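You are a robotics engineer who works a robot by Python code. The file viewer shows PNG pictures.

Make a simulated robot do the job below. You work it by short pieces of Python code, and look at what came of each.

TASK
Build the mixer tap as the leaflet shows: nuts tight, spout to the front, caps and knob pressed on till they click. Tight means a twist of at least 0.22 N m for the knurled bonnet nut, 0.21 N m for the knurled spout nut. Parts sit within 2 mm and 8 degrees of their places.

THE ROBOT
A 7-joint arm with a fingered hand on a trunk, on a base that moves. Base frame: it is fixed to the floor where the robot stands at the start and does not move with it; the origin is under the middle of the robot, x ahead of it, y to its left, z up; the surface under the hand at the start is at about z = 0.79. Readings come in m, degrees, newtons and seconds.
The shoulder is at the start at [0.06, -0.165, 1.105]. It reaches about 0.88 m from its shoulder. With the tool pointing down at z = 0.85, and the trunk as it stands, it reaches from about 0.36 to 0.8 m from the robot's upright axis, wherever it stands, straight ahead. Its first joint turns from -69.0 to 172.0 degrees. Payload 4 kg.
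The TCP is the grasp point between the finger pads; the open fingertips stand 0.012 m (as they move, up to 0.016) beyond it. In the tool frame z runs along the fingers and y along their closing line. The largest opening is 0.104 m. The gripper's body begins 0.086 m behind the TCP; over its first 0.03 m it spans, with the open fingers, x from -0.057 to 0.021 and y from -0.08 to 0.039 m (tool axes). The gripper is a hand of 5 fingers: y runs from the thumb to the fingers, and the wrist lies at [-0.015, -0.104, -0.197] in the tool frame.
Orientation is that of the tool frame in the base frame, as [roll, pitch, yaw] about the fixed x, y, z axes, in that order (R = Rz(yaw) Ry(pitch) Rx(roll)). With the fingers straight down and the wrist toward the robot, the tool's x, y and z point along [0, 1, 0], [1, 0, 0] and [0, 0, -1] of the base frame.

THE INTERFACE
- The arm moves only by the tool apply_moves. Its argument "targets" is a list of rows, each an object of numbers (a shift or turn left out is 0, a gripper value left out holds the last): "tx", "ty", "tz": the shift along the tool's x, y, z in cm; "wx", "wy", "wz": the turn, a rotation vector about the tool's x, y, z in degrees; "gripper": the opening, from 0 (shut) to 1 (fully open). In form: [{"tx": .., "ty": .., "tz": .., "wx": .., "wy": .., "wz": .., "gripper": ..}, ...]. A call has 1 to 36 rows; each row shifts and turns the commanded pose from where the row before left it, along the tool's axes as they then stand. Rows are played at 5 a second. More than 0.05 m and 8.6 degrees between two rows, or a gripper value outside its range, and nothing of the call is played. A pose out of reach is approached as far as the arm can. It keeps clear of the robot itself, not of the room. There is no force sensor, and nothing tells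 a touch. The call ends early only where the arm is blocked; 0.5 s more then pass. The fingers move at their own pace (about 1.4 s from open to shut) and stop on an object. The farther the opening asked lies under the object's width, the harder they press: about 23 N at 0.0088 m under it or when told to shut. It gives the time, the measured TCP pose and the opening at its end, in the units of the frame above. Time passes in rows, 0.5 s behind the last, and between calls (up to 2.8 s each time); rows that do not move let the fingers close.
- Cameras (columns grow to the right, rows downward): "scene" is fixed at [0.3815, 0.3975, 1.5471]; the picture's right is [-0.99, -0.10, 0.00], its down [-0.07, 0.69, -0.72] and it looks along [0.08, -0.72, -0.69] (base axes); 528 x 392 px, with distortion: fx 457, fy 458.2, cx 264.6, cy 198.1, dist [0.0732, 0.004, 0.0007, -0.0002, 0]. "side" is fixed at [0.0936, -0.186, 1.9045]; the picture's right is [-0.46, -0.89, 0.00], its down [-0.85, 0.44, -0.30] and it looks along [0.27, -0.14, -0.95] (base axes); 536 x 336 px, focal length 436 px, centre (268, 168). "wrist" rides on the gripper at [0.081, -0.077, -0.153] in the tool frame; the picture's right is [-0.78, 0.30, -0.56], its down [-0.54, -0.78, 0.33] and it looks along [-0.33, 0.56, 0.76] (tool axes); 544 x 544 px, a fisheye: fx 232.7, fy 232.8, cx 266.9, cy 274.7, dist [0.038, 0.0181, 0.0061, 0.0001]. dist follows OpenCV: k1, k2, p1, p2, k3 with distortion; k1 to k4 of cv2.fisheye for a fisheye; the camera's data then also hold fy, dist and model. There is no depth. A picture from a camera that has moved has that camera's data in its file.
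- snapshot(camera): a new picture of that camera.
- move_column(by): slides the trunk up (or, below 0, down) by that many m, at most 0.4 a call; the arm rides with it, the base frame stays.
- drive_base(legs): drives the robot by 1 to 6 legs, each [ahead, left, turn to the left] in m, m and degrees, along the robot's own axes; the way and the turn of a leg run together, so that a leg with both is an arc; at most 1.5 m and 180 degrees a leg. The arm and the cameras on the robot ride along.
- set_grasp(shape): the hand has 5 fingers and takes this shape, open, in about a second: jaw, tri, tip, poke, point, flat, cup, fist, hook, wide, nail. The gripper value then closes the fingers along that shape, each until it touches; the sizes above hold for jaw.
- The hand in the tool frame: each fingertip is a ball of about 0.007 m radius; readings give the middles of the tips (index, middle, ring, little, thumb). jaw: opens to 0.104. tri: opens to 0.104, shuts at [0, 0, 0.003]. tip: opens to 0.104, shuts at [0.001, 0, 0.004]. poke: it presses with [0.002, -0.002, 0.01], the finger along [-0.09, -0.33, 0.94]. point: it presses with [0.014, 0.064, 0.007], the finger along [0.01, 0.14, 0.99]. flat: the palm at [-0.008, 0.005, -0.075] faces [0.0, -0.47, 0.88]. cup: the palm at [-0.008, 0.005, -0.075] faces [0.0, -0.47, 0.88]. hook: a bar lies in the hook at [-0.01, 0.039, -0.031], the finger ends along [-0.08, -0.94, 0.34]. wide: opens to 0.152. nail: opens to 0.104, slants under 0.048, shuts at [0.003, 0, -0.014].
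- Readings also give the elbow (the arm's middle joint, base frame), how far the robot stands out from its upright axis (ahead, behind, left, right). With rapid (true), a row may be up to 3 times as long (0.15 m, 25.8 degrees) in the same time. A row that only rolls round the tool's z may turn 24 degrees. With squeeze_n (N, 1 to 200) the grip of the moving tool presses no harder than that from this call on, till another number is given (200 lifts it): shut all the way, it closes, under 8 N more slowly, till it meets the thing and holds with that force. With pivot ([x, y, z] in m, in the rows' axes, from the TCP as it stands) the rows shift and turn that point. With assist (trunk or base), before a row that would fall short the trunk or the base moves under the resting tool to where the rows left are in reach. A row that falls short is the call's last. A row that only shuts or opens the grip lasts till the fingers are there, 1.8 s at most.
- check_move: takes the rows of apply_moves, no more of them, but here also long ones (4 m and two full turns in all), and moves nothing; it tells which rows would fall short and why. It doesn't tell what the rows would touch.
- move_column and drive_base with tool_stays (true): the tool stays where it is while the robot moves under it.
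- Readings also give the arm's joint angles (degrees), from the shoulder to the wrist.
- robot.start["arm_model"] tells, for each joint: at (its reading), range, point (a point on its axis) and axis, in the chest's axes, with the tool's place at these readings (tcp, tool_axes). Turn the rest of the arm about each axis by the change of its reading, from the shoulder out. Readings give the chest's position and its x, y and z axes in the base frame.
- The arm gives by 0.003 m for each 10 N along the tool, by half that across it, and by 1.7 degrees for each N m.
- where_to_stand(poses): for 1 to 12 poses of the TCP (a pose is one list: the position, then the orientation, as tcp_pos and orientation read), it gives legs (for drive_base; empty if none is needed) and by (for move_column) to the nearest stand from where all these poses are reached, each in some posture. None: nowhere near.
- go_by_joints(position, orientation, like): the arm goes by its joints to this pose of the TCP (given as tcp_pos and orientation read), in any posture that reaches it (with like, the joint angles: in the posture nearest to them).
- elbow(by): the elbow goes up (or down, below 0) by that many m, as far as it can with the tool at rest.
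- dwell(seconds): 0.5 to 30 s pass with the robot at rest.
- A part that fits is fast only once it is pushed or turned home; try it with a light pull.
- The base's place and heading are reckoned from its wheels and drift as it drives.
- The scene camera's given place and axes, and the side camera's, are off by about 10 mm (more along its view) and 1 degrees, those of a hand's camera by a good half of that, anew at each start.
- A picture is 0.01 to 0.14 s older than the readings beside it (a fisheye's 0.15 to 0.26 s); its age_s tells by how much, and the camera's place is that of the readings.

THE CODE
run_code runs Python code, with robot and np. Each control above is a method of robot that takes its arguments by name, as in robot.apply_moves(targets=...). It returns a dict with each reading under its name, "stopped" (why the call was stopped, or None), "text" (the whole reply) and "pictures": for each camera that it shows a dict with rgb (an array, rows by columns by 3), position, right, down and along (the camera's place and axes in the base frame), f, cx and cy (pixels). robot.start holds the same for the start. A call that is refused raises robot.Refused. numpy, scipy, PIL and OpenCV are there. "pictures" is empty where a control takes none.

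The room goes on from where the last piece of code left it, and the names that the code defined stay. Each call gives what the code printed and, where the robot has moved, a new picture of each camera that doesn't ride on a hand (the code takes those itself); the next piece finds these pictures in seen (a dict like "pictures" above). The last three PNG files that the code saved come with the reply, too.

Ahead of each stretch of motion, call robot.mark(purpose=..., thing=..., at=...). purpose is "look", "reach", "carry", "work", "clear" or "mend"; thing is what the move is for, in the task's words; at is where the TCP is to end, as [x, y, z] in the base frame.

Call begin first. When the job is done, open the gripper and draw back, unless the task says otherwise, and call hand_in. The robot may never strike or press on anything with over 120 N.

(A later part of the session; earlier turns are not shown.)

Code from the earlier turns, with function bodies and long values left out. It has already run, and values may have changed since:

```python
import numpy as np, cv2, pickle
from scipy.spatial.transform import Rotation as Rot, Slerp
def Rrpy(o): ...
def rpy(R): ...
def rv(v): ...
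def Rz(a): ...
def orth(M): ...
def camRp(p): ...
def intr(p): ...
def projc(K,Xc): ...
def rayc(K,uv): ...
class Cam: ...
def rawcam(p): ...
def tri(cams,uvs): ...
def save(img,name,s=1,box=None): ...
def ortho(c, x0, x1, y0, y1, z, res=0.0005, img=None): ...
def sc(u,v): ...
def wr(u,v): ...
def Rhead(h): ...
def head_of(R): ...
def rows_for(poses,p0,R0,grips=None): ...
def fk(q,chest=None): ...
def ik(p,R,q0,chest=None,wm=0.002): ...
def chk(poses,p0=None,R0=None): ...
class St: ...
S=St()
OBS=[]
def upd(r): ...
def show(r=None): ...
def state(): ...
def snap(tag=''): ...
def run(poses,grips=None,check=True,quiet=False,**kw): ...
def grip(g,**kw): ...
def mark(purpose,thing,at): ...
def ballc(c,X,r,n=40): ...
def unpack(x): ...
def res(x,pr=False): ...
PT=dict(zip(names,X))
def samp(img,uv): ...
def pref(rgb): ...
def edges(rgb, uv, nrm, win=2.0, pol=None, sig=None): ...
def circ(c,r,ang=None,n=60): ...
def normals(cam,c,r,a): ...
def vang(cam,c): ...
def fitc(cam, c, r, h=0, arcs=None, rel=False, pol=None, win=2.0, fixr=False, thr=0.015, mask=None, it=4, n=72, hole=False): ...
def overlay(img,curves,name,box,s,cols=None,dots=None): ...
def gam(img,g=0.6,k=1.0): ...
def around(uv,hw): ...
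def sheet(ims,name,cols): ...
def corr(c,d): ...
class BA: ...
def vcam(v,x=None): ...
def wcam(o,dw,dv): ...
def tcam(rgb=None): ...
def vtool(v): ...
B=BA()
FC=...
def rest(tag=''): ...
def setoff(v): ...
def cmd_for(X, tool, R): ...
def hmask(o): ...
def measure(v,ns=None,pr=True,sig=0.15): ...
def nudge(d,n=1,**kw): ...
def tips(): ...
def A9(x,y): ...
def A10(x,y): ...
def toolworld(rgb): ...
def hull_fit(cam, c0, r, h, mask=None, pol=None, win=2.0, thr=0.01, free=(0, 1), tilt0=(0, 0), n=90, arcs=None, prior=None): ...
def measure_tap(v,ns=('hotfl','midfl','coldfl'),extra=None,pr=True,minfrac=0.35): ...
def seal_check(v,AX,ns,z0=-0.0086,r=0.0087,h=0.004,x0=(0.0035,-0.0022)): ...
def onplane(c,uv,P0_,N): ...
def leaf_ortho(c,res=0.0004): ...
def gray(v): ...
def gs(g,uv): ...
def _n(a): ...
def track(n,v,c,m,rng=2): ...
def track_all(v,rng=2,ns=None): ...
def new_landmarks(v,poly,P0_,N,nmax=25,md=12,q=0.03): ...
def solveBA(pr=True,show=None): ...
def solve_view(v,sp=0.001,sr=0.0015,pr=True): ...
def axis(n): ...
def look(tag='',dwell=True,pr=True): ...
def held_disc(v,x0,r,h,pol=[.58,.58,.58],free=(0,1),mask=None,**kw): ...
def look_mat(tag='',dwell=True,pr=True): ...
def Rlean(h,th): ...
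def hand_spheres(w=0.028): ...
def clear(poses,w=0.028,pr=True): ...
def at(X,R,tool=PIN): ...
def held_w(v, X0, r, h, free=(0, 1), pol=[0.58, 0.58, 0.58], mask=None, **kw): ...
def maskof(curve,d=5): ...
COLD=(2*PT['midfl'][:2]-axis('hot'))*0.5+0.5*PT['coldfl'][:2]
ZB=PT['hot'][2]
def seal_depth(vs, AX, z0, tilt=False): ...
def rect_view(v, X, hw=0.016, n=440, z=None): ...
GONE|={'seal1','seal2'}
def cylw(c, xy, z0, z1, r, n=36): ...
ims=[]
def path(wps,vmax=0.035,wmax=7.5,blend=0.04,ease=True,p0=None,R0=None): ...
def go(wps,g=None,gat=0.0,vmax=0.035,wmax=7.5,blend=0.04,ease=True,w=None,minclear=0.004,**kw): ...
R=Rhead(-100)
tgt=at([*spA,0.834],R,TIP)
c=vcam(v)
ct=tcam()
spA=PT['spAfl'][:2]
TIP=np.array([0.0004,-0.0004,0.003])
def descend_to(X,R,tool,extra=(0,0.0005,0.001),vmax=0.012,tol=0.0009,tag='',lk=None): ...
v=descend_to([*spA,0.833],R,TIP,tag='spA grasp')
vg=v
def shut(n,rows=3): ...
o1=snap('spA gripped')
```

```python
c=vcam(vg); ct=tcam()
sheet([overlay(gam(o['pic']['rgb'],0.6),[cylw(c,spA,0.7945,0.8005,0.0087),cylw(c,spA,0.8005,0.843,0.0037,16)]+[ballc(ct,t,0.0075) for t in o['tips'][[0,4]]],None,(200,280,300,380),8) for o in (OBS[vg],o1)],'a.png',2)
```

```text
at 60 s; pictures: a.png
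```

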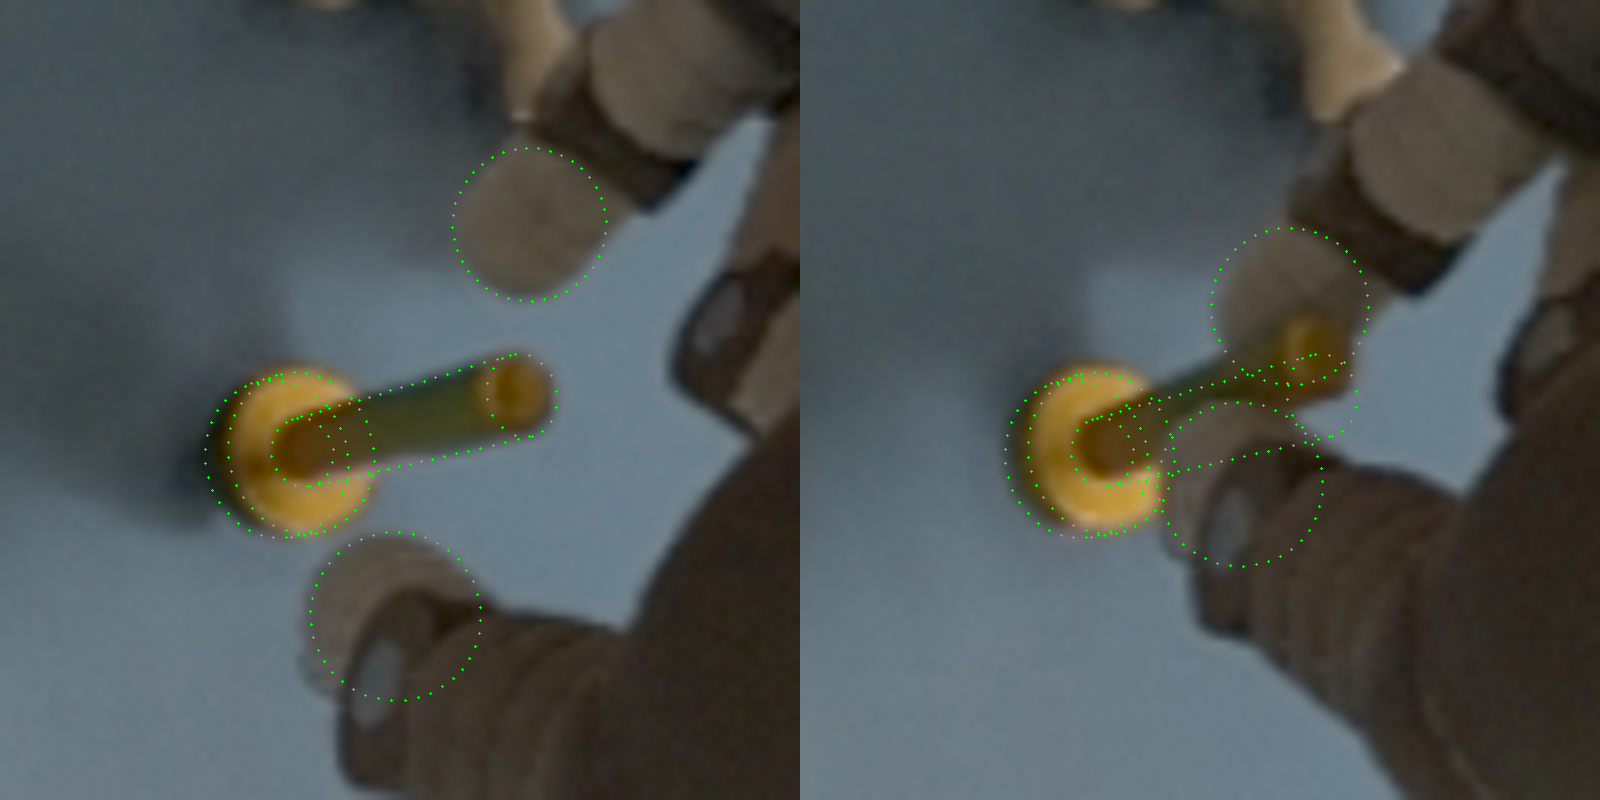

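```python
p,Rv=vtool(vg); foot=Rv.T@(np.r_[spA,0.7945]-p); print('foot in tool',foot*1000)
GONE.add('spAfl'); R=Rhead(-105); S.off=np.array([-0.0012,0,0.001])
tgt=at([*COLD,ZB+0.018],R,foot); mark('carry','spindle',tgt-[0,0,0.03])
go([(S.p+[0,0,0.06],Rhead(-100),0.025),([0.39,-0.45,0.96],R),(tgt+[0,0.02,0.05],R),(tgt,R,0.02)])
v=look('spindle over cold'); state()
c=vcam(v); ct=tcam(); p,Rv=vtool(v); fw=p+Rv@foot
overlay(gam(c.rgb,0.6),[cylw(c,fw,fw[2],fw[2]+0.006,0.0087),c.proj(circ([*COLD,ZB],0.0096))],'a.png',(180,280,300,390),10,cols=[(0,255,0),(255,0,0)]);
```

```text
foot in tool [ 0.4135 -0.8759 40.3232]
NOT MOVED: would fall short: row 13, 14, 15, 16, 17, 18 (row 13: joint 3, 6 at its end (1 is at the shoulder); short by 0.034 m and 0.0 degrees; another posture of the arm reaches the last pose; with assist the robot looks for a place from which the rows are in reach)
fingertips at the last pose, as now bent (base frame): [[0.319, -0.715, 0.904], [0.314, -0.7, 0.962], [0.299, -0.692, 0.97], [0.288, -0.689, 0.976], [0.323, -0.697, 0.904]]
Traceback (most recent call last):
  File "code54", line 5, in <module>
    go([(S.p+[0,0,0.06],Rhead(-100),0.025),([0.39,-0.45,0.96],R),(tgt+[0,0.02,0.05],R),(tgt,R,0.02)])
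    ~~^^^^^^^^^^^^^^^^^^^^^^^^^^^^^^^^^^^^^^^^^^^^^^^^^^^^^^^^^^^^^^^^^^^^^^^^^^^^^^^^^^^^^^^^^^^^^^^
  File "code51", line 36, in go
    return run(ps,gs,**kw)
RuntimeError: reach
at 60 s; pictures: scene, side
```

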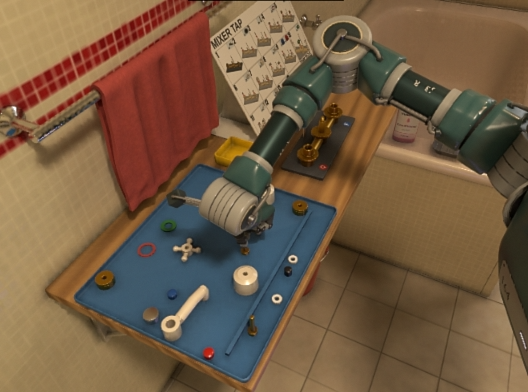

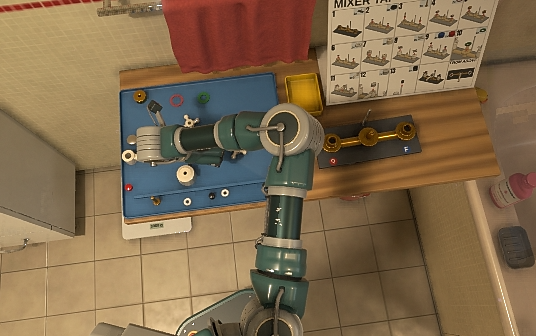

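```python
ch0=(np.array(robot.start['chest position']),orth(np.array(robot.start['chest axes']).T))
tests={'transit':([0.39,-0.45,0.96],-105),'hot hi':([0.383,-0.514,0.95],-105),'hot -170':([0.383,-0.514,0.86],-170),'cold hi':([0.322,-0.705,0.95],-105),'cold -45':([0.322,-0.705,0.85],-45),'cold -160':([0.322,-0.705,0.85],-160),'mid -160':([0.352,-0.609,0.88],-160),
 'nutA -40':([0.754,-0.117,0.80],-40),'nutA -60':([0.754,-0.117,0.80],-60),'ring1 -60':([0.70,-0.203,0.787],-60),'green -70':([0.674,-0.273,0.787],-70),'wash1':([0.421,-0.111,0.787],-110),'red':([0.527,0.01,0.79],-100),'snut':([0.644,-0.05,0.80],-70),'spout':([0.6,-0.025,0.81],-20)}
for nm,(p,h) in tests.items():
    out=[]
    for dz in (0,0.06,0.12):
        q,e=ik(np.array(p),Rhead(h),np.array([100,60,-120,100,-105,95,-40.]),(ch0[0]+[0,0,dz],ch0[1]),wm=0.0005)
        out.append('%s %.1f'%(np.round(q).astype(int),e))
    print(nm,' | '.join(out))
```

```text
transit [ 143   79 -140  115 -108  115  -49] 0.0 | [  98   83 -100  115 -117  114  -48] 0.0 | [  85   82  -97  114 -121  107  -44] 0.0
hot hi [ 133   88 -127  109 -119  115  -63] 0.0 | [  71   88  -74  109 -122  109  -59] 0.0 | [  65   87  -77  108 -125  101  -54] 0.0
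hot -170 [ 103   74 -115   80  -88  115   -6] 0.0 | [  91   73 -110   78  -89  108   -6] 0.0 | [  79   70 -106   73  -90  101   -6] 0.0
cold hi [  22  109  -37   84 -109   80  -85] 0.0 | [  22  105  -43   85 -112   75  -80] 0.0 | [  15  101  -43   83 -115   69  -75] 0.0
cold -45 [  36  112  -71   86  -88   26 -148] 0.0 | [  30  107  -74   83  -94   18 -140] 0.0 | [   9  101  -63   78 -105    9 -125] 0.0
cold -160 [  88   79 -100   53 -110  106  -48] 0.0 | [  77   76  -97   49 -106   98  -46] 0.0 | [  66   71  -95   42 -102   91  -46] 0.0
mid -160 [ 106   81 -115   74 -103  115  -30] 0.0 | [  87   80 -102   72 -103  108  -29] 0.0 | [  76   76  -99   68 -102  100  -28] 0.0
nutA -40 [  86   12 -105   46 -120   69  -94] 0.0 | [  79    9 -106   39 -123   63  -94] 0.0 | [  72    2 -105   24 -123   56  -98] 0.0
nutA -60 [  84    1 -105   27 -117   77  -86] 0.0 | [  76   -8  -99    7 -124   69  -92] 0.2 | [  70   -7  -98    7 -127   62  -88] 1.5
ring1 -60 [  87   24 -109   61 -120   79  -74] 0.0 | [  81   21 -108   55 -123   74  -73] 0.0 | [  74   17 -108   45 -126   69  -73] 0.0
green -70 [  88   32 -109   65 -119   82  -68] 0.0 | [  81   29 -108   60 -123   78  -67] 0.0 | [  74   25 -108   51 -125   72  -67] 0.0
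wash1 [ 100   21 -124  106  -82   95    9] 0.0 | [  91   21 -123  101  -89   94   10] 0.0 | [  81   20 -122   94  -97   93    9] 0.0
red [  95   -1 -120   71  -83  100  -12] 0.0 | [  86   -1 -118   66  -90   99  -12] 0.0 | [  76   -3 -115   58  -99   98  -15] 0.0
snut [  91    7 -114   63 -107   92  -51] 0.0 | [  84    5 -113   58 -113   89  -51] 0.0 | [  76    3 -111   49 -119   85  -53] 0.0
spout [  92   24 -110   95 -128   76  -78] 0.0 | [  85   22 -111   91 -134   73  -76] 0.0 | [  78   20 -112   85 -140   69  -74] 0.0
at 60 s; pictures: none, as the robot has not moved
```

```python
r=upd(robot.move_column(by=0.08)); S.p=S.p+[0,0,0.08]; state(); print(r['chest position'])
go([([0.39,-0.45,0.945],R),(tgt+[0,0.025,0.04],R),(tgt,R,0.02)])
v=look('spindle over cold'); state()
c=vcam(v); ct=tcam(); p,Rv=vtool(v); fw=p+Rv@foot
overlay(gam(c.rgb,0.6),[cylw(c,fw,fw[2],fw[2]+0.006,0.0087),c.proj(circ([*COLD,ZB],0.0096))],'a.png',(180,280,300,390),10,cols=[(0,255,0),(255,0,0)]);
```

```text
t 61.7 tcp [ 0.4954 -0.219   0.9134] head -100.1 err mm [-3.1  0.9 -0.6] deg [ 0.1  -0.02 -0.1 ] w 0.0066 stop None
  q [104.8, 36.5, -122.9, 102.0, -94.4, 99.5, -17.7] elbow [0.3389, -0.3546, 1.245] tips [[0.0009, 0.0103, 0.003], [-0.008, -0.0023, -0.0591], [-0.0242, -0.0058, -0.0657], [-0.0367, -0.0061, -0.0706], [-0.0001, -0.0083, 0.0025]] trunk [-0.68, 0.23]
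[0.004, -0.003, 1.1866]
t 66.0 tcp [ 0.3201 -0.7043  0.9059] head -105.1 err mm [-2.4  1.  -0.5] deg [-0.03 -0.1  -0.1 ] w 0.0066 stop None
obs 31 spindle over cold
view 31 n 27 med 0.07 true-read [ 0.42 -1.52  1.05] [ 0.04 -0.03  0.02] true-cmd [-1.91 -0.52  0.73] {}
t 66.5 tcp [ 0.3202 -0.7043  0.9061] head -105.1 err mm [-2.3  1.  -0.3] deg [-0.12 -0.07 -0.1 ] w 0.007 stop None
  q [114.3, 99.4, -123.3, 84.7, -130.6, 83.3, -82.6] elbow [0.0317, -0.5027, 1.1626] tips [[0.0024, 0.01, 0.0035], [-0.008, -0.0023, -0.0591], [-0.0252, -0.0038, -0.0654], [-0.0367, -0.0061, -0.0706], [-0.0009, -0.0081, 0.0027]] trunk [-0.68, 0.23]
at 67 s; pictures: scene, side, a.png
```

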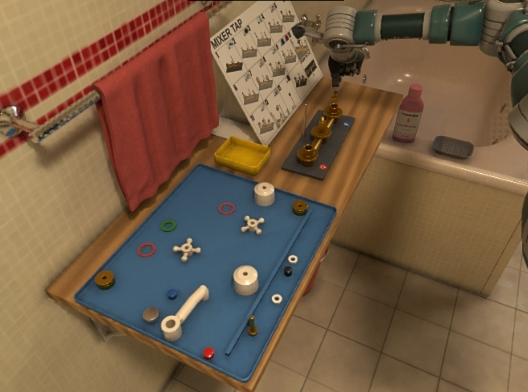

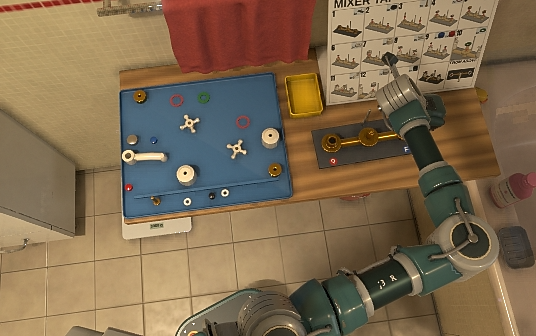

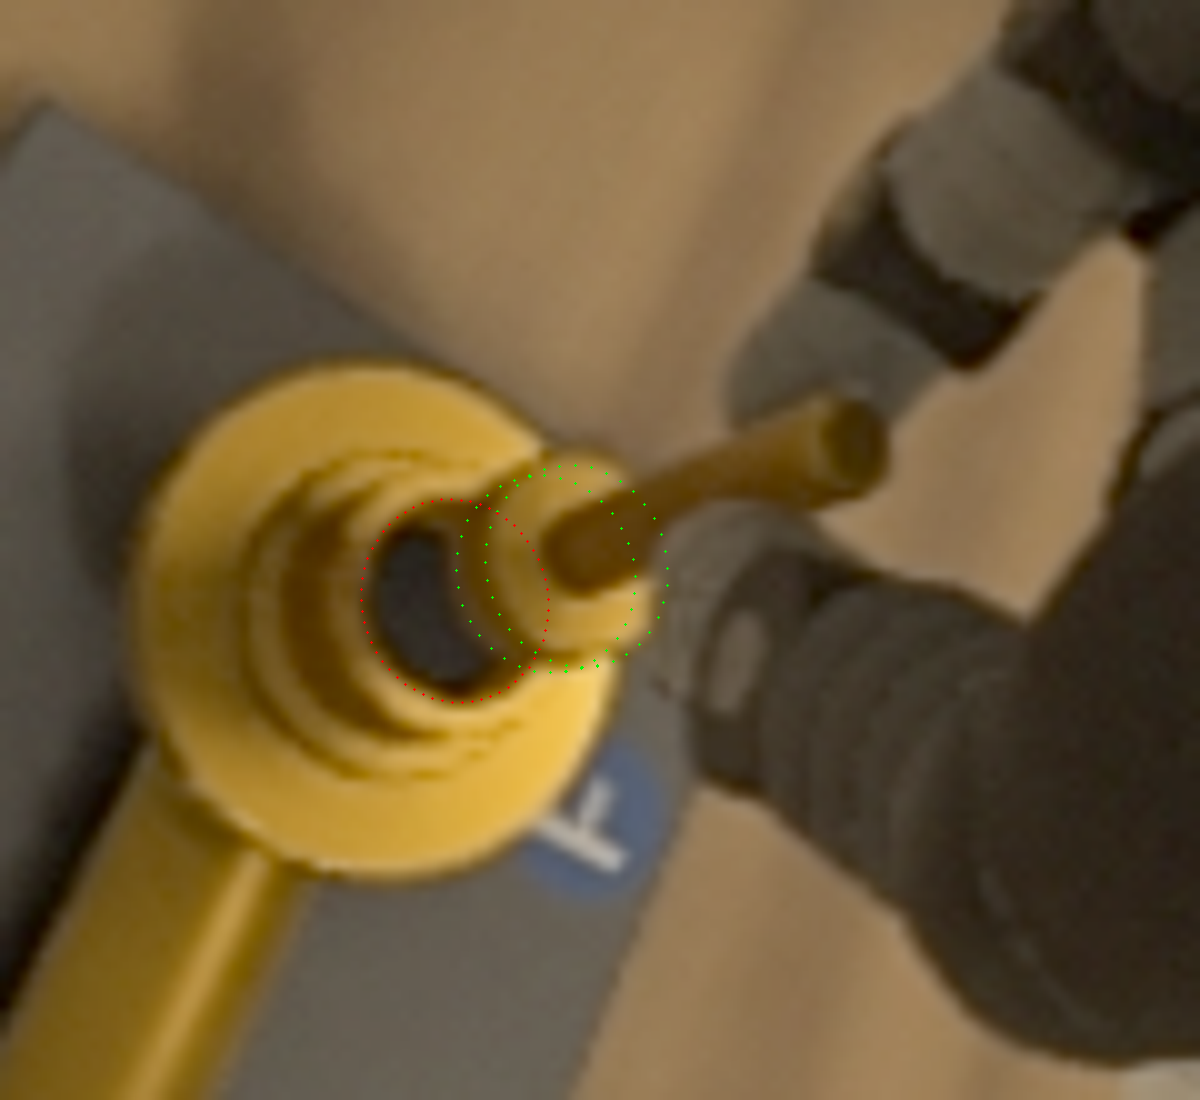

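```python
def fit_held(v,X0,r,pol=None,mask='hand',**kw):
    o=OBS[v]; c,F=toolworld(o['pic']['rgb']); m=hmask(o) if isinstance(mask,str) else mask
    f=fitc(c,F@np.asarray(X0,float),r,pol=pol,mask=m,**kw)
    if f: f['t']=F@f['c']
    return f
def uv2tool(uv,z): return onplane(tcam(),uv,np.array([0,0,z]),np.array([0,0,1.]))[0]
def spindle_pose(v,zf,topuv,name='a.png'):
    f1=fit_held(v,[0.0004,-0.0003,zf-0.006],0.0085,arcs=[(-130,130)],rel=True,win=1.5,fixr=True,mask=None,thr=0.01)
    f2=fit_held(v,uv2tool(topuv,zf-0.048),0.0036,win=1.0,fixr=True,mask=None,thr=0.005)
    ax=f2['t']-f1['t']; ax/=np.linalg.norm(ax); print('flange',f1['t']*1000,f1['frac'],'top',f2['t']*1000,f2['frac'],'axis',ax)
    overlay(gam(OBS[v]['pic']['rgb'],0.6),[f1['curve'],f2['curve']],name,(205,300,285,365),14,dots=np.r_[f1['E'],f2['E']])
    return f1['t']-ax*0.006,ax
fs=measure_tap(31,('midfl','coldfl','cold')); solve_view(31)
foot,ax=spindle_pose(31,0.040,(180+843/10-.5,280+445/10-.5))
```

```text
midfl [-0.07 -0.01] 1.00
coldfl [ 0.23 -0.05] 0.78
cold [-0.23 -0.34] 0.64
view 31 n 30 med 0.07 true-read [ 0.41 -1.49  1.08] [ 0.05 -0.03  0.02] true-cmd [-1.92 -0.49  0.77] {'midfl': [0.0, -0.0], 'coldfl': [-0.2, 0.0], 'cold': [0.2, 0.3]}
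flange [ 0.6313 -0.1054 34.    ] 0.9056603773584906 top [ 1.9013  2.0346 -8.    ] 0.8055555555555556 axis [ 0.0302  0.0509 -0.9982]
at 67 s; pictures: a.png
```

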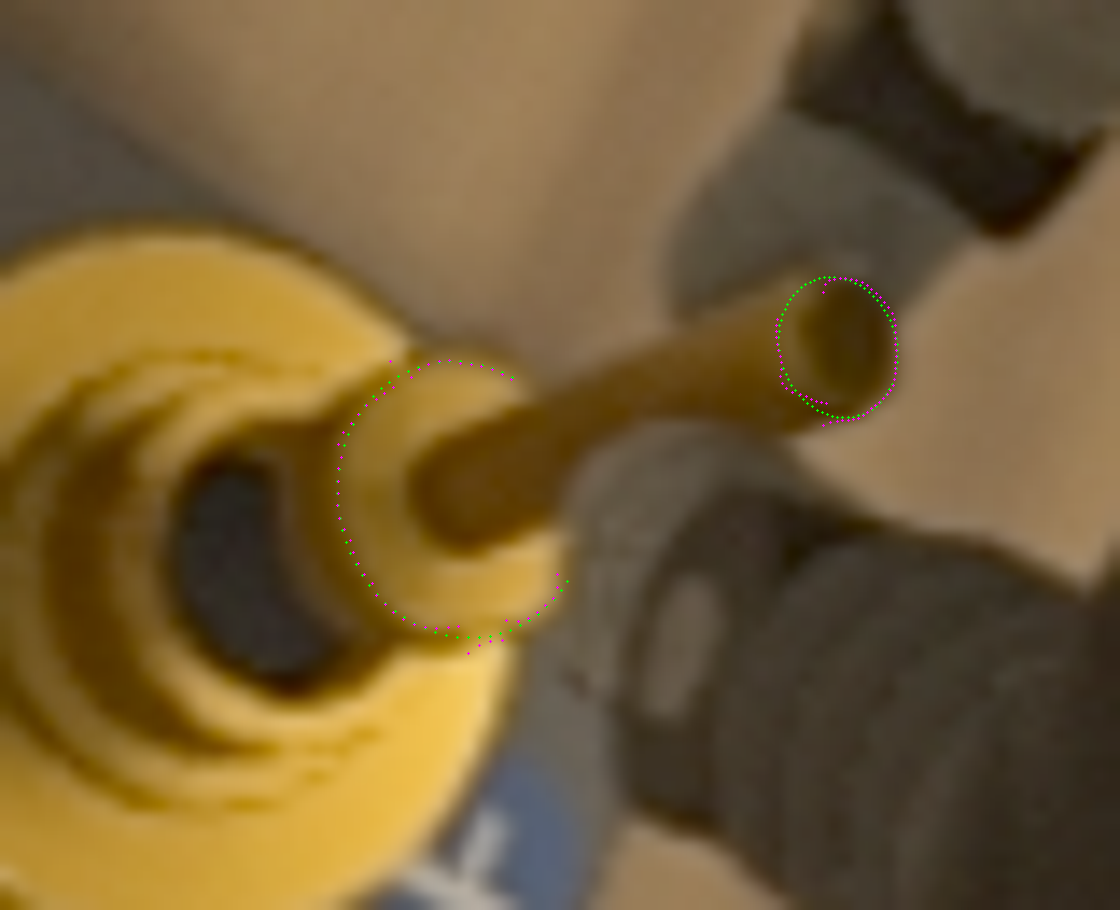

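```python
def upright(h,ax):
    ax=np.asarray(ax,float); ax=ax/np.linalg.norm(ax); k=np.cross(ax,[0,0,-1.]); s=np.linalg.norm(k)
    return Rhead(h)@(rv(k/s*np.arcsin(s)) if s>1e-9 else np.eye(3))
R=upright(-105,ax); print(R@ax)
go([(at([*COLD,ZB+0.003],R,foot)-[0,0,0.0007],R)],vmax=0.008)
v=look('spindle at cold'); show()
foot,ax=spindle_pose(v,0.040,tcam().proj(foot+ax*0.048)[0])
p,Rv=vtool(v); fw=p+Rv@foot; print('foot off',(fw-np.r_[COLD,ZB])*1000,'axis',Rv@ax)
```

```text
[0. 0. 1.]
t 67.6 tcp [ 0.3213 -0.7018  0.8905] head -105.0 err mm [-1.4  0.1 -0. ] deg [0.05 0.12 0.06] w 0.0061 stop None
obs 32 spindle at cold
view 32 n 26 med 0.06 true-read [-0.51 -0.39 -0.44] [ 0.09 -0.02 -0.09] true-cmd [-2.   -0.26 -0.29] {}
t 68.1 tcp [ 0.3212 -0.7018  0.8907] head -105.0 err mm [-1.5  0.1  0.2] deg [0.15 0.1  0.06] w 0.006 stop None
flange [ 1.0951 -0.207  34.    ] 0.8301886792452831 top [ 2.3627  1.2797 -8.    ] 0.7638888888888888 axis [ 0.0301  0.0354 -0.9989]
foot off [0.2454 0.3305 1.2316] axis [0.0052 0.0109 0.9999]
at 68 s; pictures: scene, side, a.png
```

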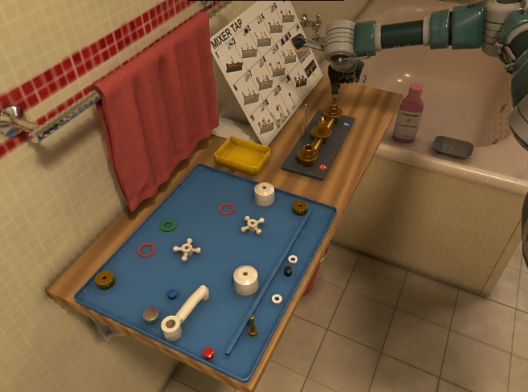

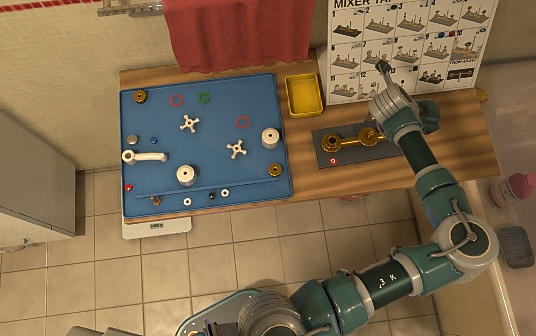

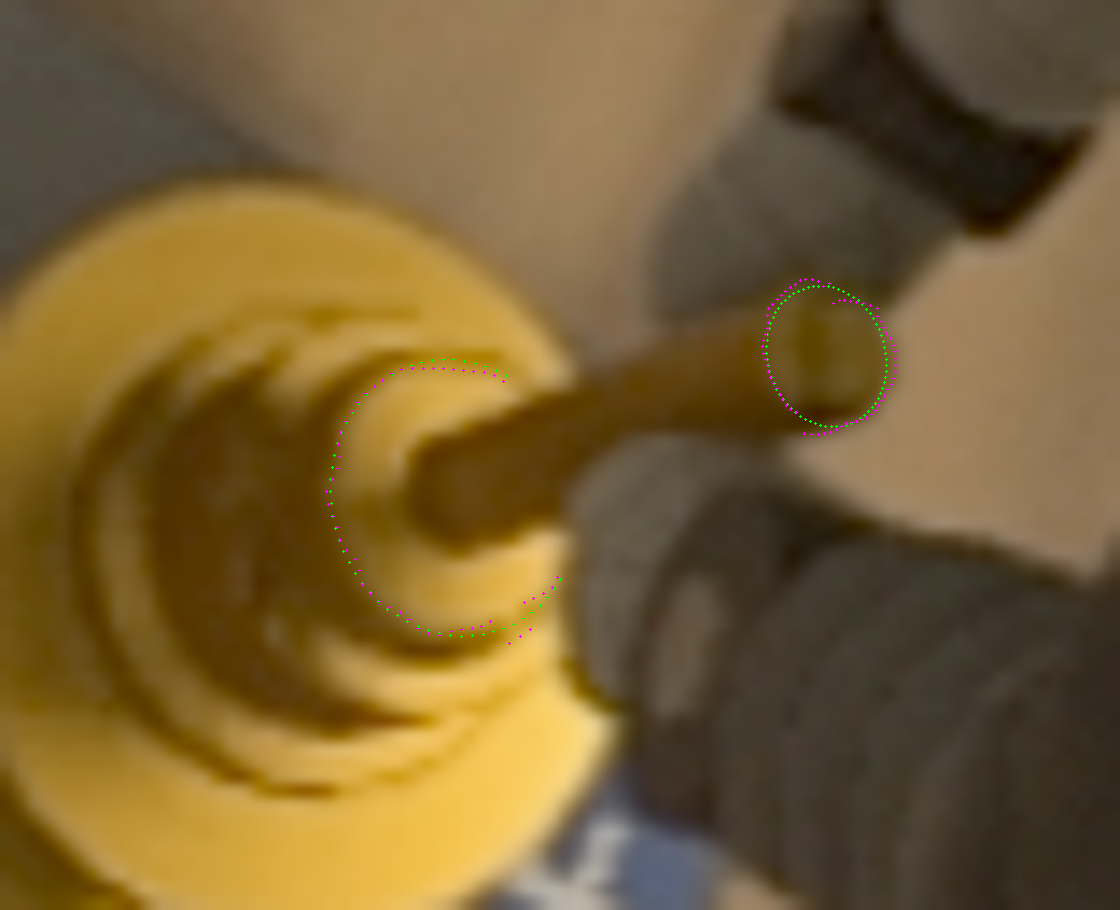

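```python
nudge([-0.2,-0.3,-6.5],3); v=look('in 5',pr=True); show()
p,Rv=vtool(v); print('foot off',(p+Rv@foot-np.r_[COLD,ZB])*1000)
ims=[overlay(gam(OBS[v]['pic']['rgb'],0.6),[tcam().proj([foot+ax*0.048,foot+ax*0.006])],None,(205,300,285,365),10)]
ok=S.off[2]<0.0022
if ok:
    nudge([0,0,-8.5],4); v=look('in 13'); show()
    p,Rv=vtool(v); print('foot off',(p+Rv@foot-np.r_[COLD,ZB])*1000)
    ims.append(overlay(gam(OBS[v]['pic']['rgb'],0.6),[tcam().proj([foot+ax*0.048,foot+ax*0.006])],None,(205,300,285,365),10))
sheet(ims,'a.png',2)
```

```text
t 69.0 tcp [ 0.3202 -0.7035  0.8844] head -105.2 err mm [-2.3 -1.3  0.4] deg [ 0.39  0.24 -0.14] w 0.0061 stop None
obs 33 in 5
view 33 n 26 med 0.07 true-read [0.61 0.37 0.73] [-0.11 -0.11  0.07] true-cmd [-1.59 -0.9   1.08] {}
t 69.5 tcp [ 0.3203 -0.7035  0.8844] head -105.2 err mm [-2.2 -1.3  0.4] deg [ 0.39  0.24 -0.14] w 0.0061 stop None
foot off [ 0.4206 -0.5768 -3.8933]
t 70.7 tcp [ 0.3207 -0.7023  0.8774] head -105.1 err mm [-1.8 -0.1  1.9] deg [ 0.12 -0.   -0.04] w 0.0062 stop None
obs 34 in 13
view 34 n 26 med 0.08 true-read [-0.03 -0.8   1.65] [ 0.04  0.01 -0.03] true-cmd [-1.82 -0.87  3.4 ] {}
t 71.4 tcp [ 0.3207 -0.7023  0.8773] head -105.1 err mm [-1.8 -0.1  1.8] deg [ 0.12 -0.   -0.04] w 0.0062 stop None
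foot off [  0.2686  -0.6233 -10.0712]
at 71 s; pictures: scene, side, a.png
```

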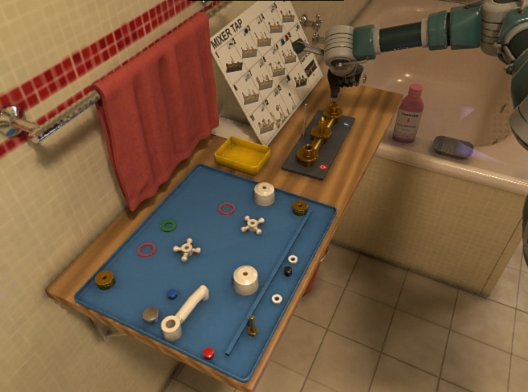

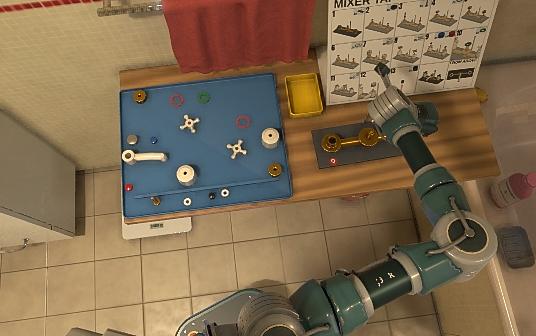

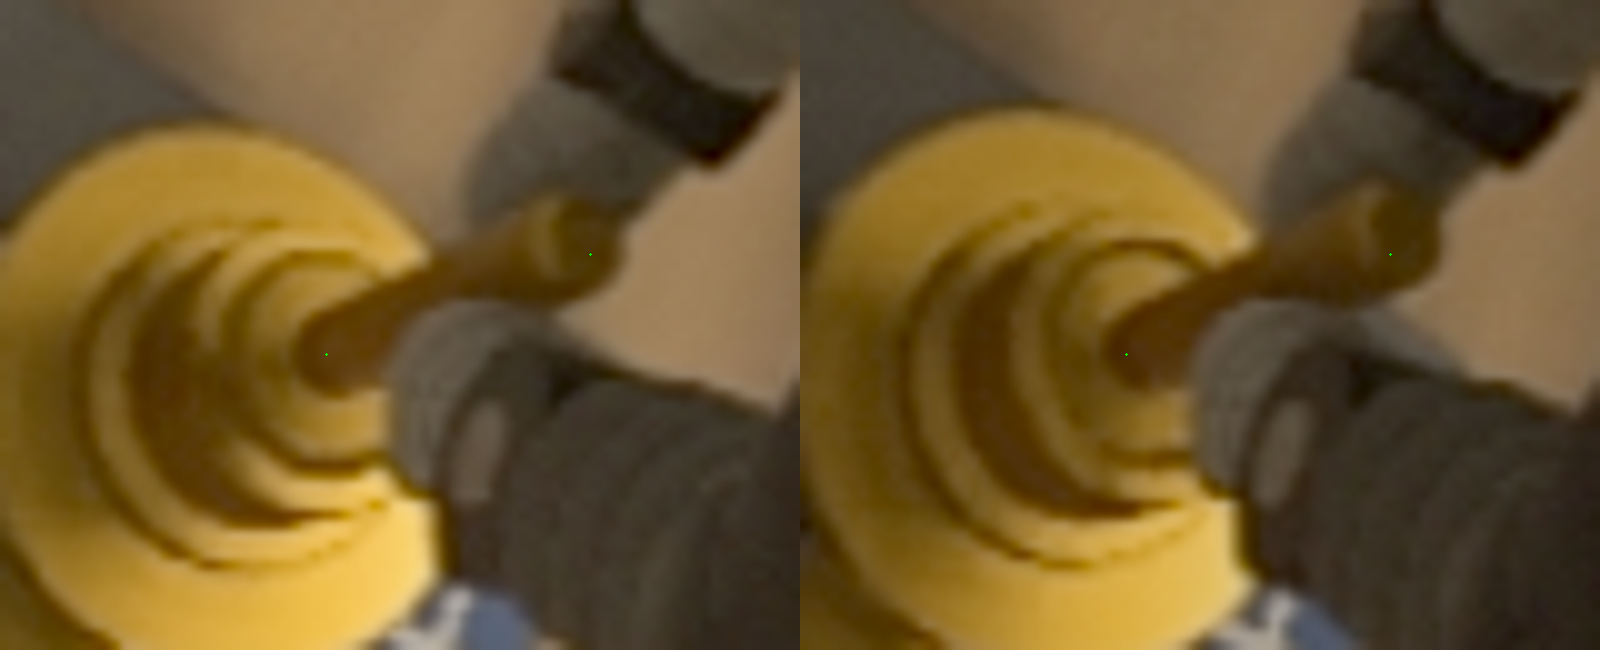

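```python
mark('clear','spindle',S.p+[0,0,0.04])
def release(g,up=0.0,rows=2):
    p1=S.p+[0,0,up]; return run([(p1,S.R)]*rows,[g]+[None]*(rows-1),check=False,squeeze_n=200)
release(0.26,0.0015)
go([(S.p+[0,0,0.025],R,0.02),(S.p+[0.003,0.01,0.05],Rhead(-105))])
v=look('cold spindle placed'); c=vcam(v)
ims=[]
vc=rect_view(v,np.r_[COLD,0.86],0.04,800)
overlay(gam(vc.rgb,0.7),[cylw(vc,COLD,0.8455,0.888,0.0037,16),vc.proj(circ([*COLD,ZB],0.0096))],'a.png',(0,0,800,800),1.3);
```

```text
t 72.2 tcp [ 0.3211 -0.7034  0.8789] head -105.1 err mm [-1.4 -1.2  1.9] deg [ 0.27  0.17 -0.04] w 0.0111 stop None
t 73.7 tcp [ 0.3241 -0.6919  0.9279] head -105.2 err mm [-1.4  0.3  0.9] deg [-0.32 -0.02 -0.2 ] w 0.029 stop None
obs 35 cold spindle placed
view 35 n 32 med 0.06 true-read [-0.69 -0.31 -0.78] [ 0.12 -0.09  0.06] true-cmd [-2.18 -0.18  0.57] {}
at 74 s; pictures: scene, side, a.png
```

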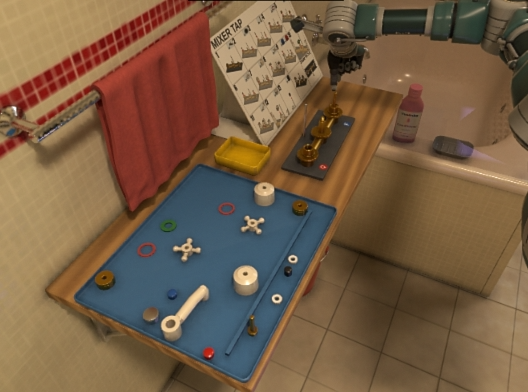

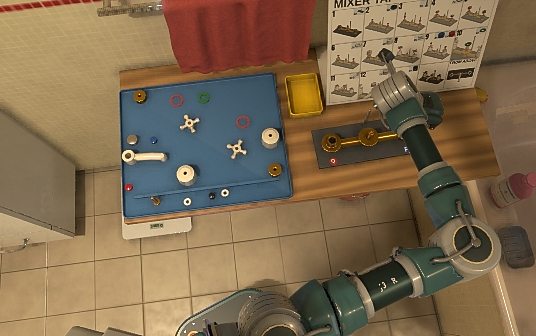

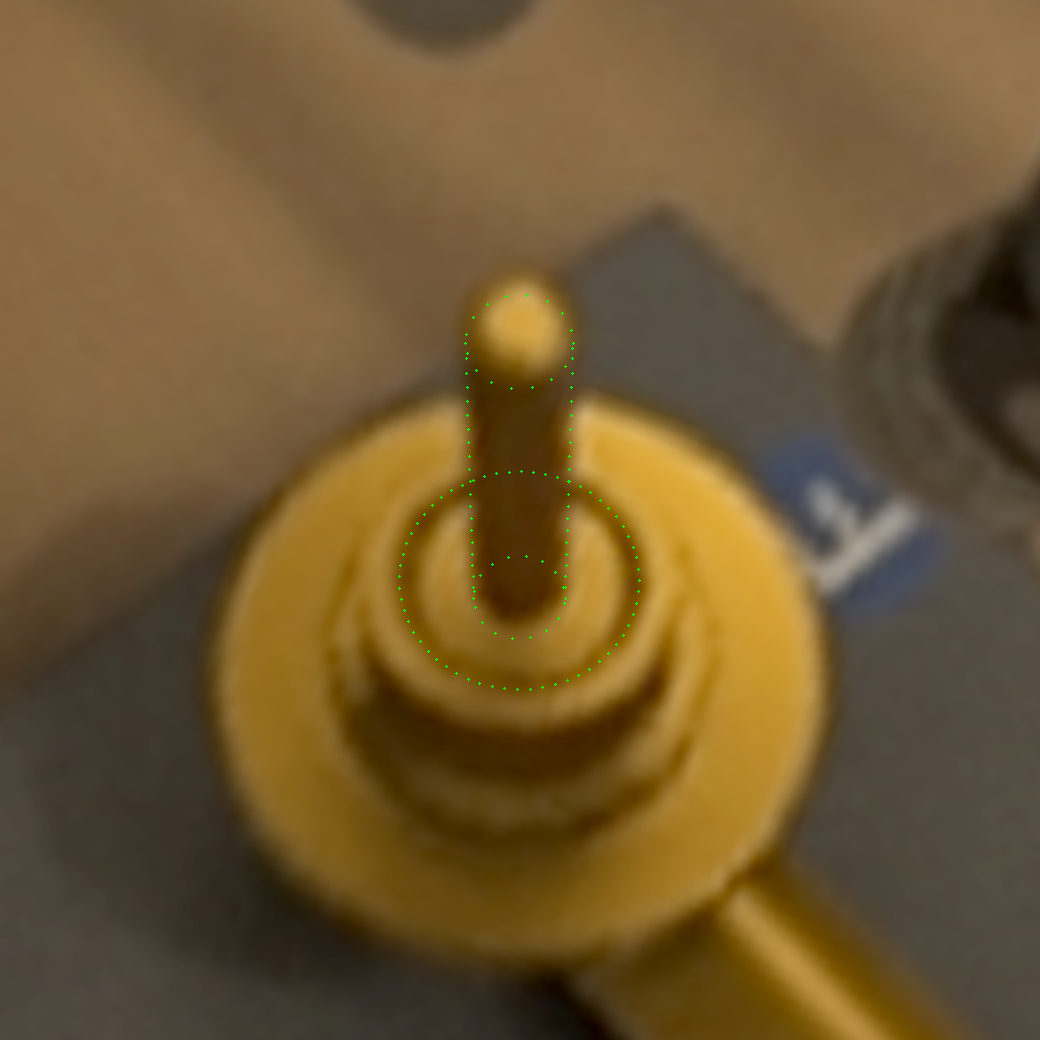

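```python
spB=PT['spBfl'][:2].copy(); print(PT['spBfl']); R=Rhead(-95); S.off=np.array([-0.0018,0.0008,0.0005]); S.offR=np.eye(3)
TIP=np.array([0.0006,0.0008,0.003])
tgt=at([*spB,0.833],R,TIP); mark('reach','spindle',tgt)
go([([0.345,-0.60,0.94],Rhead(-103)),(tgt+[-0.005,-0.03,0.08],R),(tgt+[0,0,0.028],R,0.02)],vmax=0.04)
v=look_mat('above spindle B'); solveBA(show=[v]); setoff(v); spB=PT['spBfl'][:2].copy(); print(PT['spBfl'],B.psd['spBfl']*1000)
c=vcam(v); ct=tcam()
overlay(gam(c.rgb,0.7),[cylw(c,spB,0.7945,0.8005,0.0087),cylw(c,spB,0.8005,0.843,0.0037,16)],'a.png',(0,100,400,500),3.3);
```

```text
[ 0.4601 -0.0413  0.8018]
t 78.8 tcp [ 0.4579 -0.0421  0.8632] head -95.1 err mm [-3.5 -0.8 -0.3] deg [-0.18  0.22 -0.1 ] w 0.029 stop None
obs 36 above spindle B
view 36 n 26 med 0.07 true-read [ 0.47 -0.27 -0.2 ] [ 0.03 -0.01  0.12] true-cmd [-2.89 -1.3  -0.2 ] {'ring1': [-0.1, -0.1], 'ring2': [0.1, 0.0], 'green': [-0.3, 0.3], 'nutB': [-0.1, -0.0], 'shroud1': [0.0, 0.1], 'shroud2': [-0.1, -0.1], 'cross1': [0.0, 0.0], 'cross2': [0.0, 0.0], 'spout': [-0.1, 0.0], 'C': [-0.1, 0.2], 'spBfl': [0.2, -0.3]}
dw [ 5.8636 -4.8489 18.7022] [ 0.2573  0.017  -0.1674] cam in tool [ 0.0733 -0.0611 -0.1437] tips rms 0.43
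36 med 0.06 n 26 true-read [ 0.4 -0.2 -0.1] [ 0.02 -0.03  0.1 ] true-cmd [-3.  -1.2 -0.1] [-0.07  0.08  0.  ]
[ 0.4599 -0.041   0.8014] [0.3537 0.3196 0.5862]
at 79 s; pictures: scene, side, a.png
```

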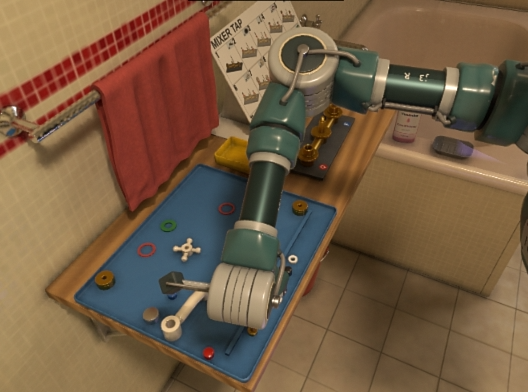

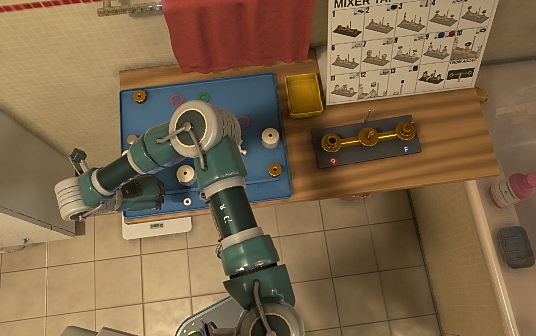

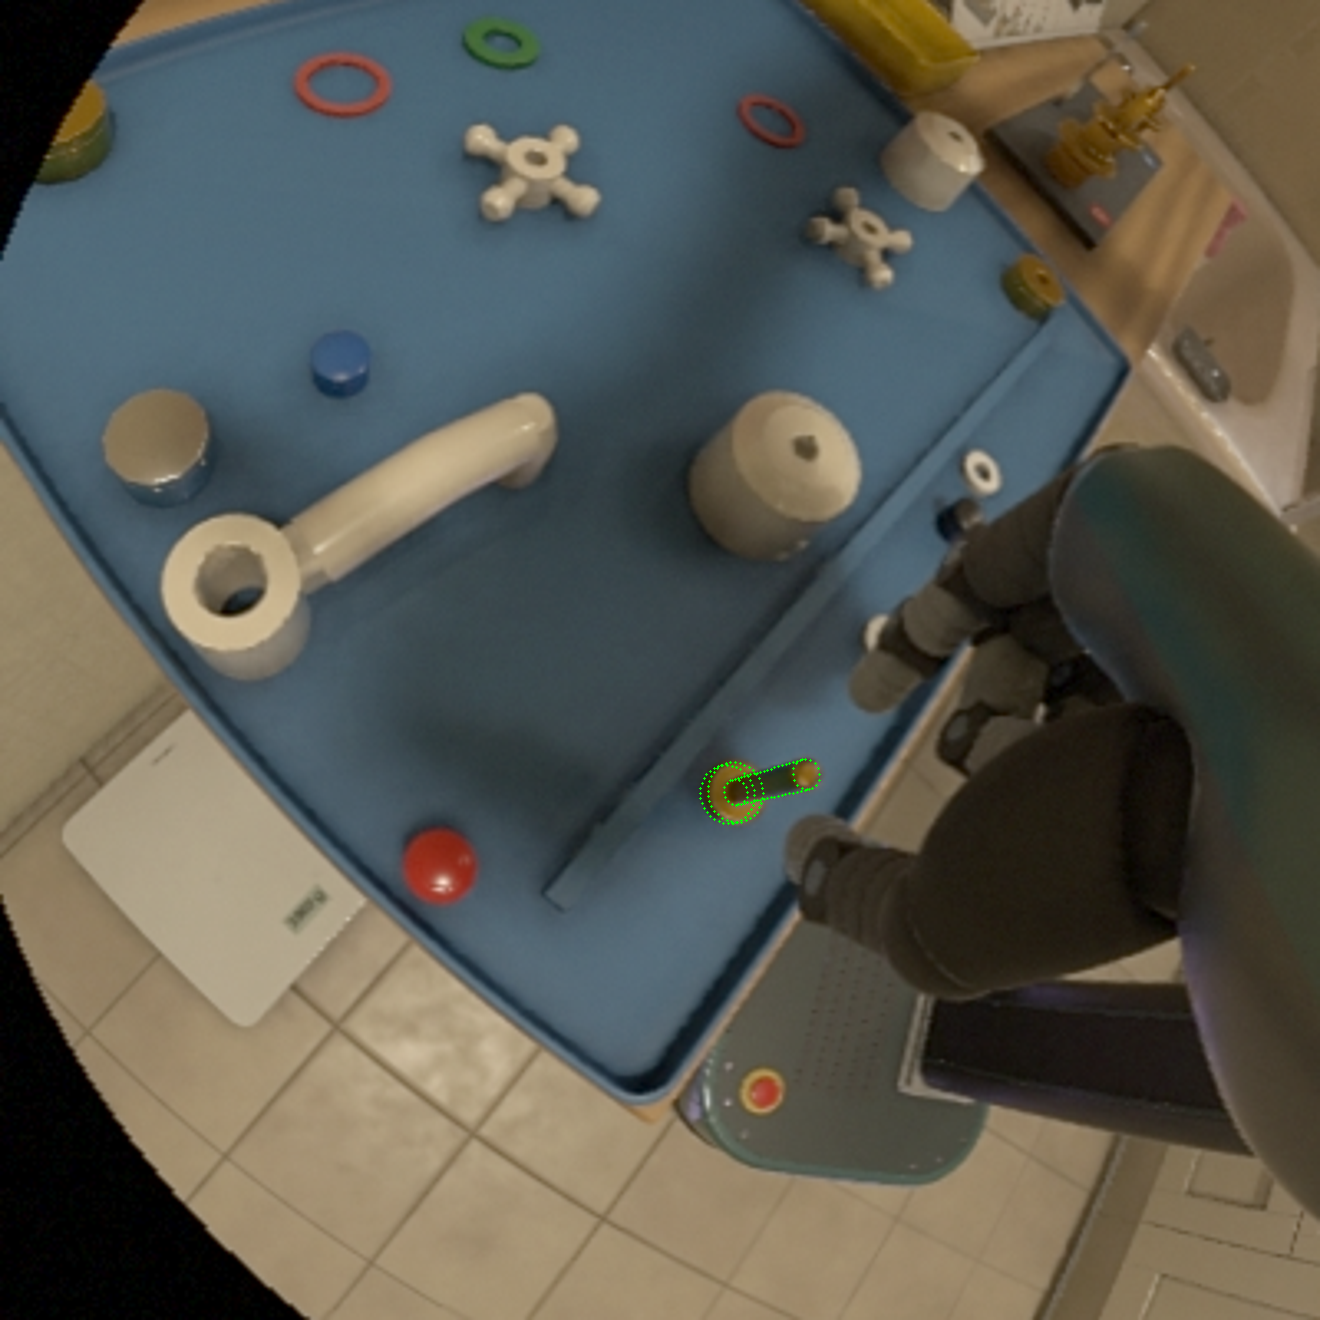

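```python
v=descend_to([*spB,0.832],R,TIP,extra=(0,0,0.0003),tag='spB grasp'); vg=v
shut(7,2); print(tips()); o1=snap('spB gripped')
p,Rv=vtool(vg); foot=Rv.T@(np.r_[spB,0.7948]-p); print('foot in tool',foot*1000)
c=vcam(vg); ct=tcam()
sheet([overlay(gam(o['pic']['rgb'],0.6),[cylw(c,spB,0.7945,0.8005,0.0087),cylw(c,spB,0.8005,0.843,0.0037,16)]+[ballc(ct,t,0.0075) for t in o['tips'][[0,4]]],None,(200,280,300,380),8) for o in (OBS[vg],o1)],'b.png',2)
if 0.003<S.last['width']<0.01:
    GONE.add('spBfl'); R=Rhead(-105); S.off=np.array([-0.002,0,0.0005]); HOT=axis('hot')
    tgt=at([*HOT,ZB+0.014],R,foot); mark('carry','spindle',tgt-[0,0,0.023])
    go([(S.p+[0,0,0.07],Rhead(-96),0.025),(tgt+[0.003,0.03,0.025],R),(tgt,R,0.015)],vmax=0.04)
    v=look('spindle over hot'); state()
    foot,ax=spindle_pose(v,foot[2],tcam().proj(foot-[0,0,0.048])[0])
```

```text
t 80.6 tcp [ 0.4593 -0.0392  0.8344] head -95.1 err mm [-3.  -0.2 -0.4] deg [-0.09  0.11 -0.1 ] w 0.029 stop None
obs 37 spB grasp
left mm [ 0.2178 -0.7028 -0.4248] true-cmd [-3.1903 -0.5308  0.5774]
t 83.2 tcp [ 0.4592 -0.0392  0.8343] head -95.1 err mm [-3.1 -0.2 -0.5] deg [-0.09  0.11 -0.1 ] w 0.0041 stop None
[[ 0.3  8.7  4.1]
 [ 0.3 -9.8  2.6]]
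obs 38 spB gripped
foot in tool [ 0.9373  1.4547 40.6248]
t 87.5 tcp [ 0.3799 -0.5119  0.9039] head -105.0 err mm [-4.3  0.1  0.7] deg [-0.14  0.24  0.  ] w 0.0046 stop None
obs 39 spindle over hot
view 39 n 55 med 0.06 true-read [ 0.82 -0.04 -0.26] [ 0.15 -0.08  0.1 ] true-cmd [-3.    0.05  0.21] {}
t 88.0 tcp [ 0.3804 -0.5119  0.9037] head -105.0 err mm [-3.8  0.1  0.5] deg [-0.24  0.27  0.  ] w 0.0046 stop None
  q [111.6, 86.2, -127.2, 109.0, -122.9, 98.6, -50.6] elbow [0.0986, -0.5053, 1.1885] tips [[0.0003, 0.0087, 0.0041], [-0.0096, -0.0019, -0.0582], [-0.0249, -0.0039, -0.0658], [-0.0369, -0.005, -0.0714], [0.0004, -0.0087, 0.0029]] trunk [-0.68, 0.23]
flange [ 1.3788 -0.3617 34.6248] 0.6792452830188679 top [ 1.8332  0.4912 -7.3752] 0.7361111111111112 axis [ 0.0108  0.0203 -0.9997]
at 88 s; pictures: scene, side, b.png, a.png
```

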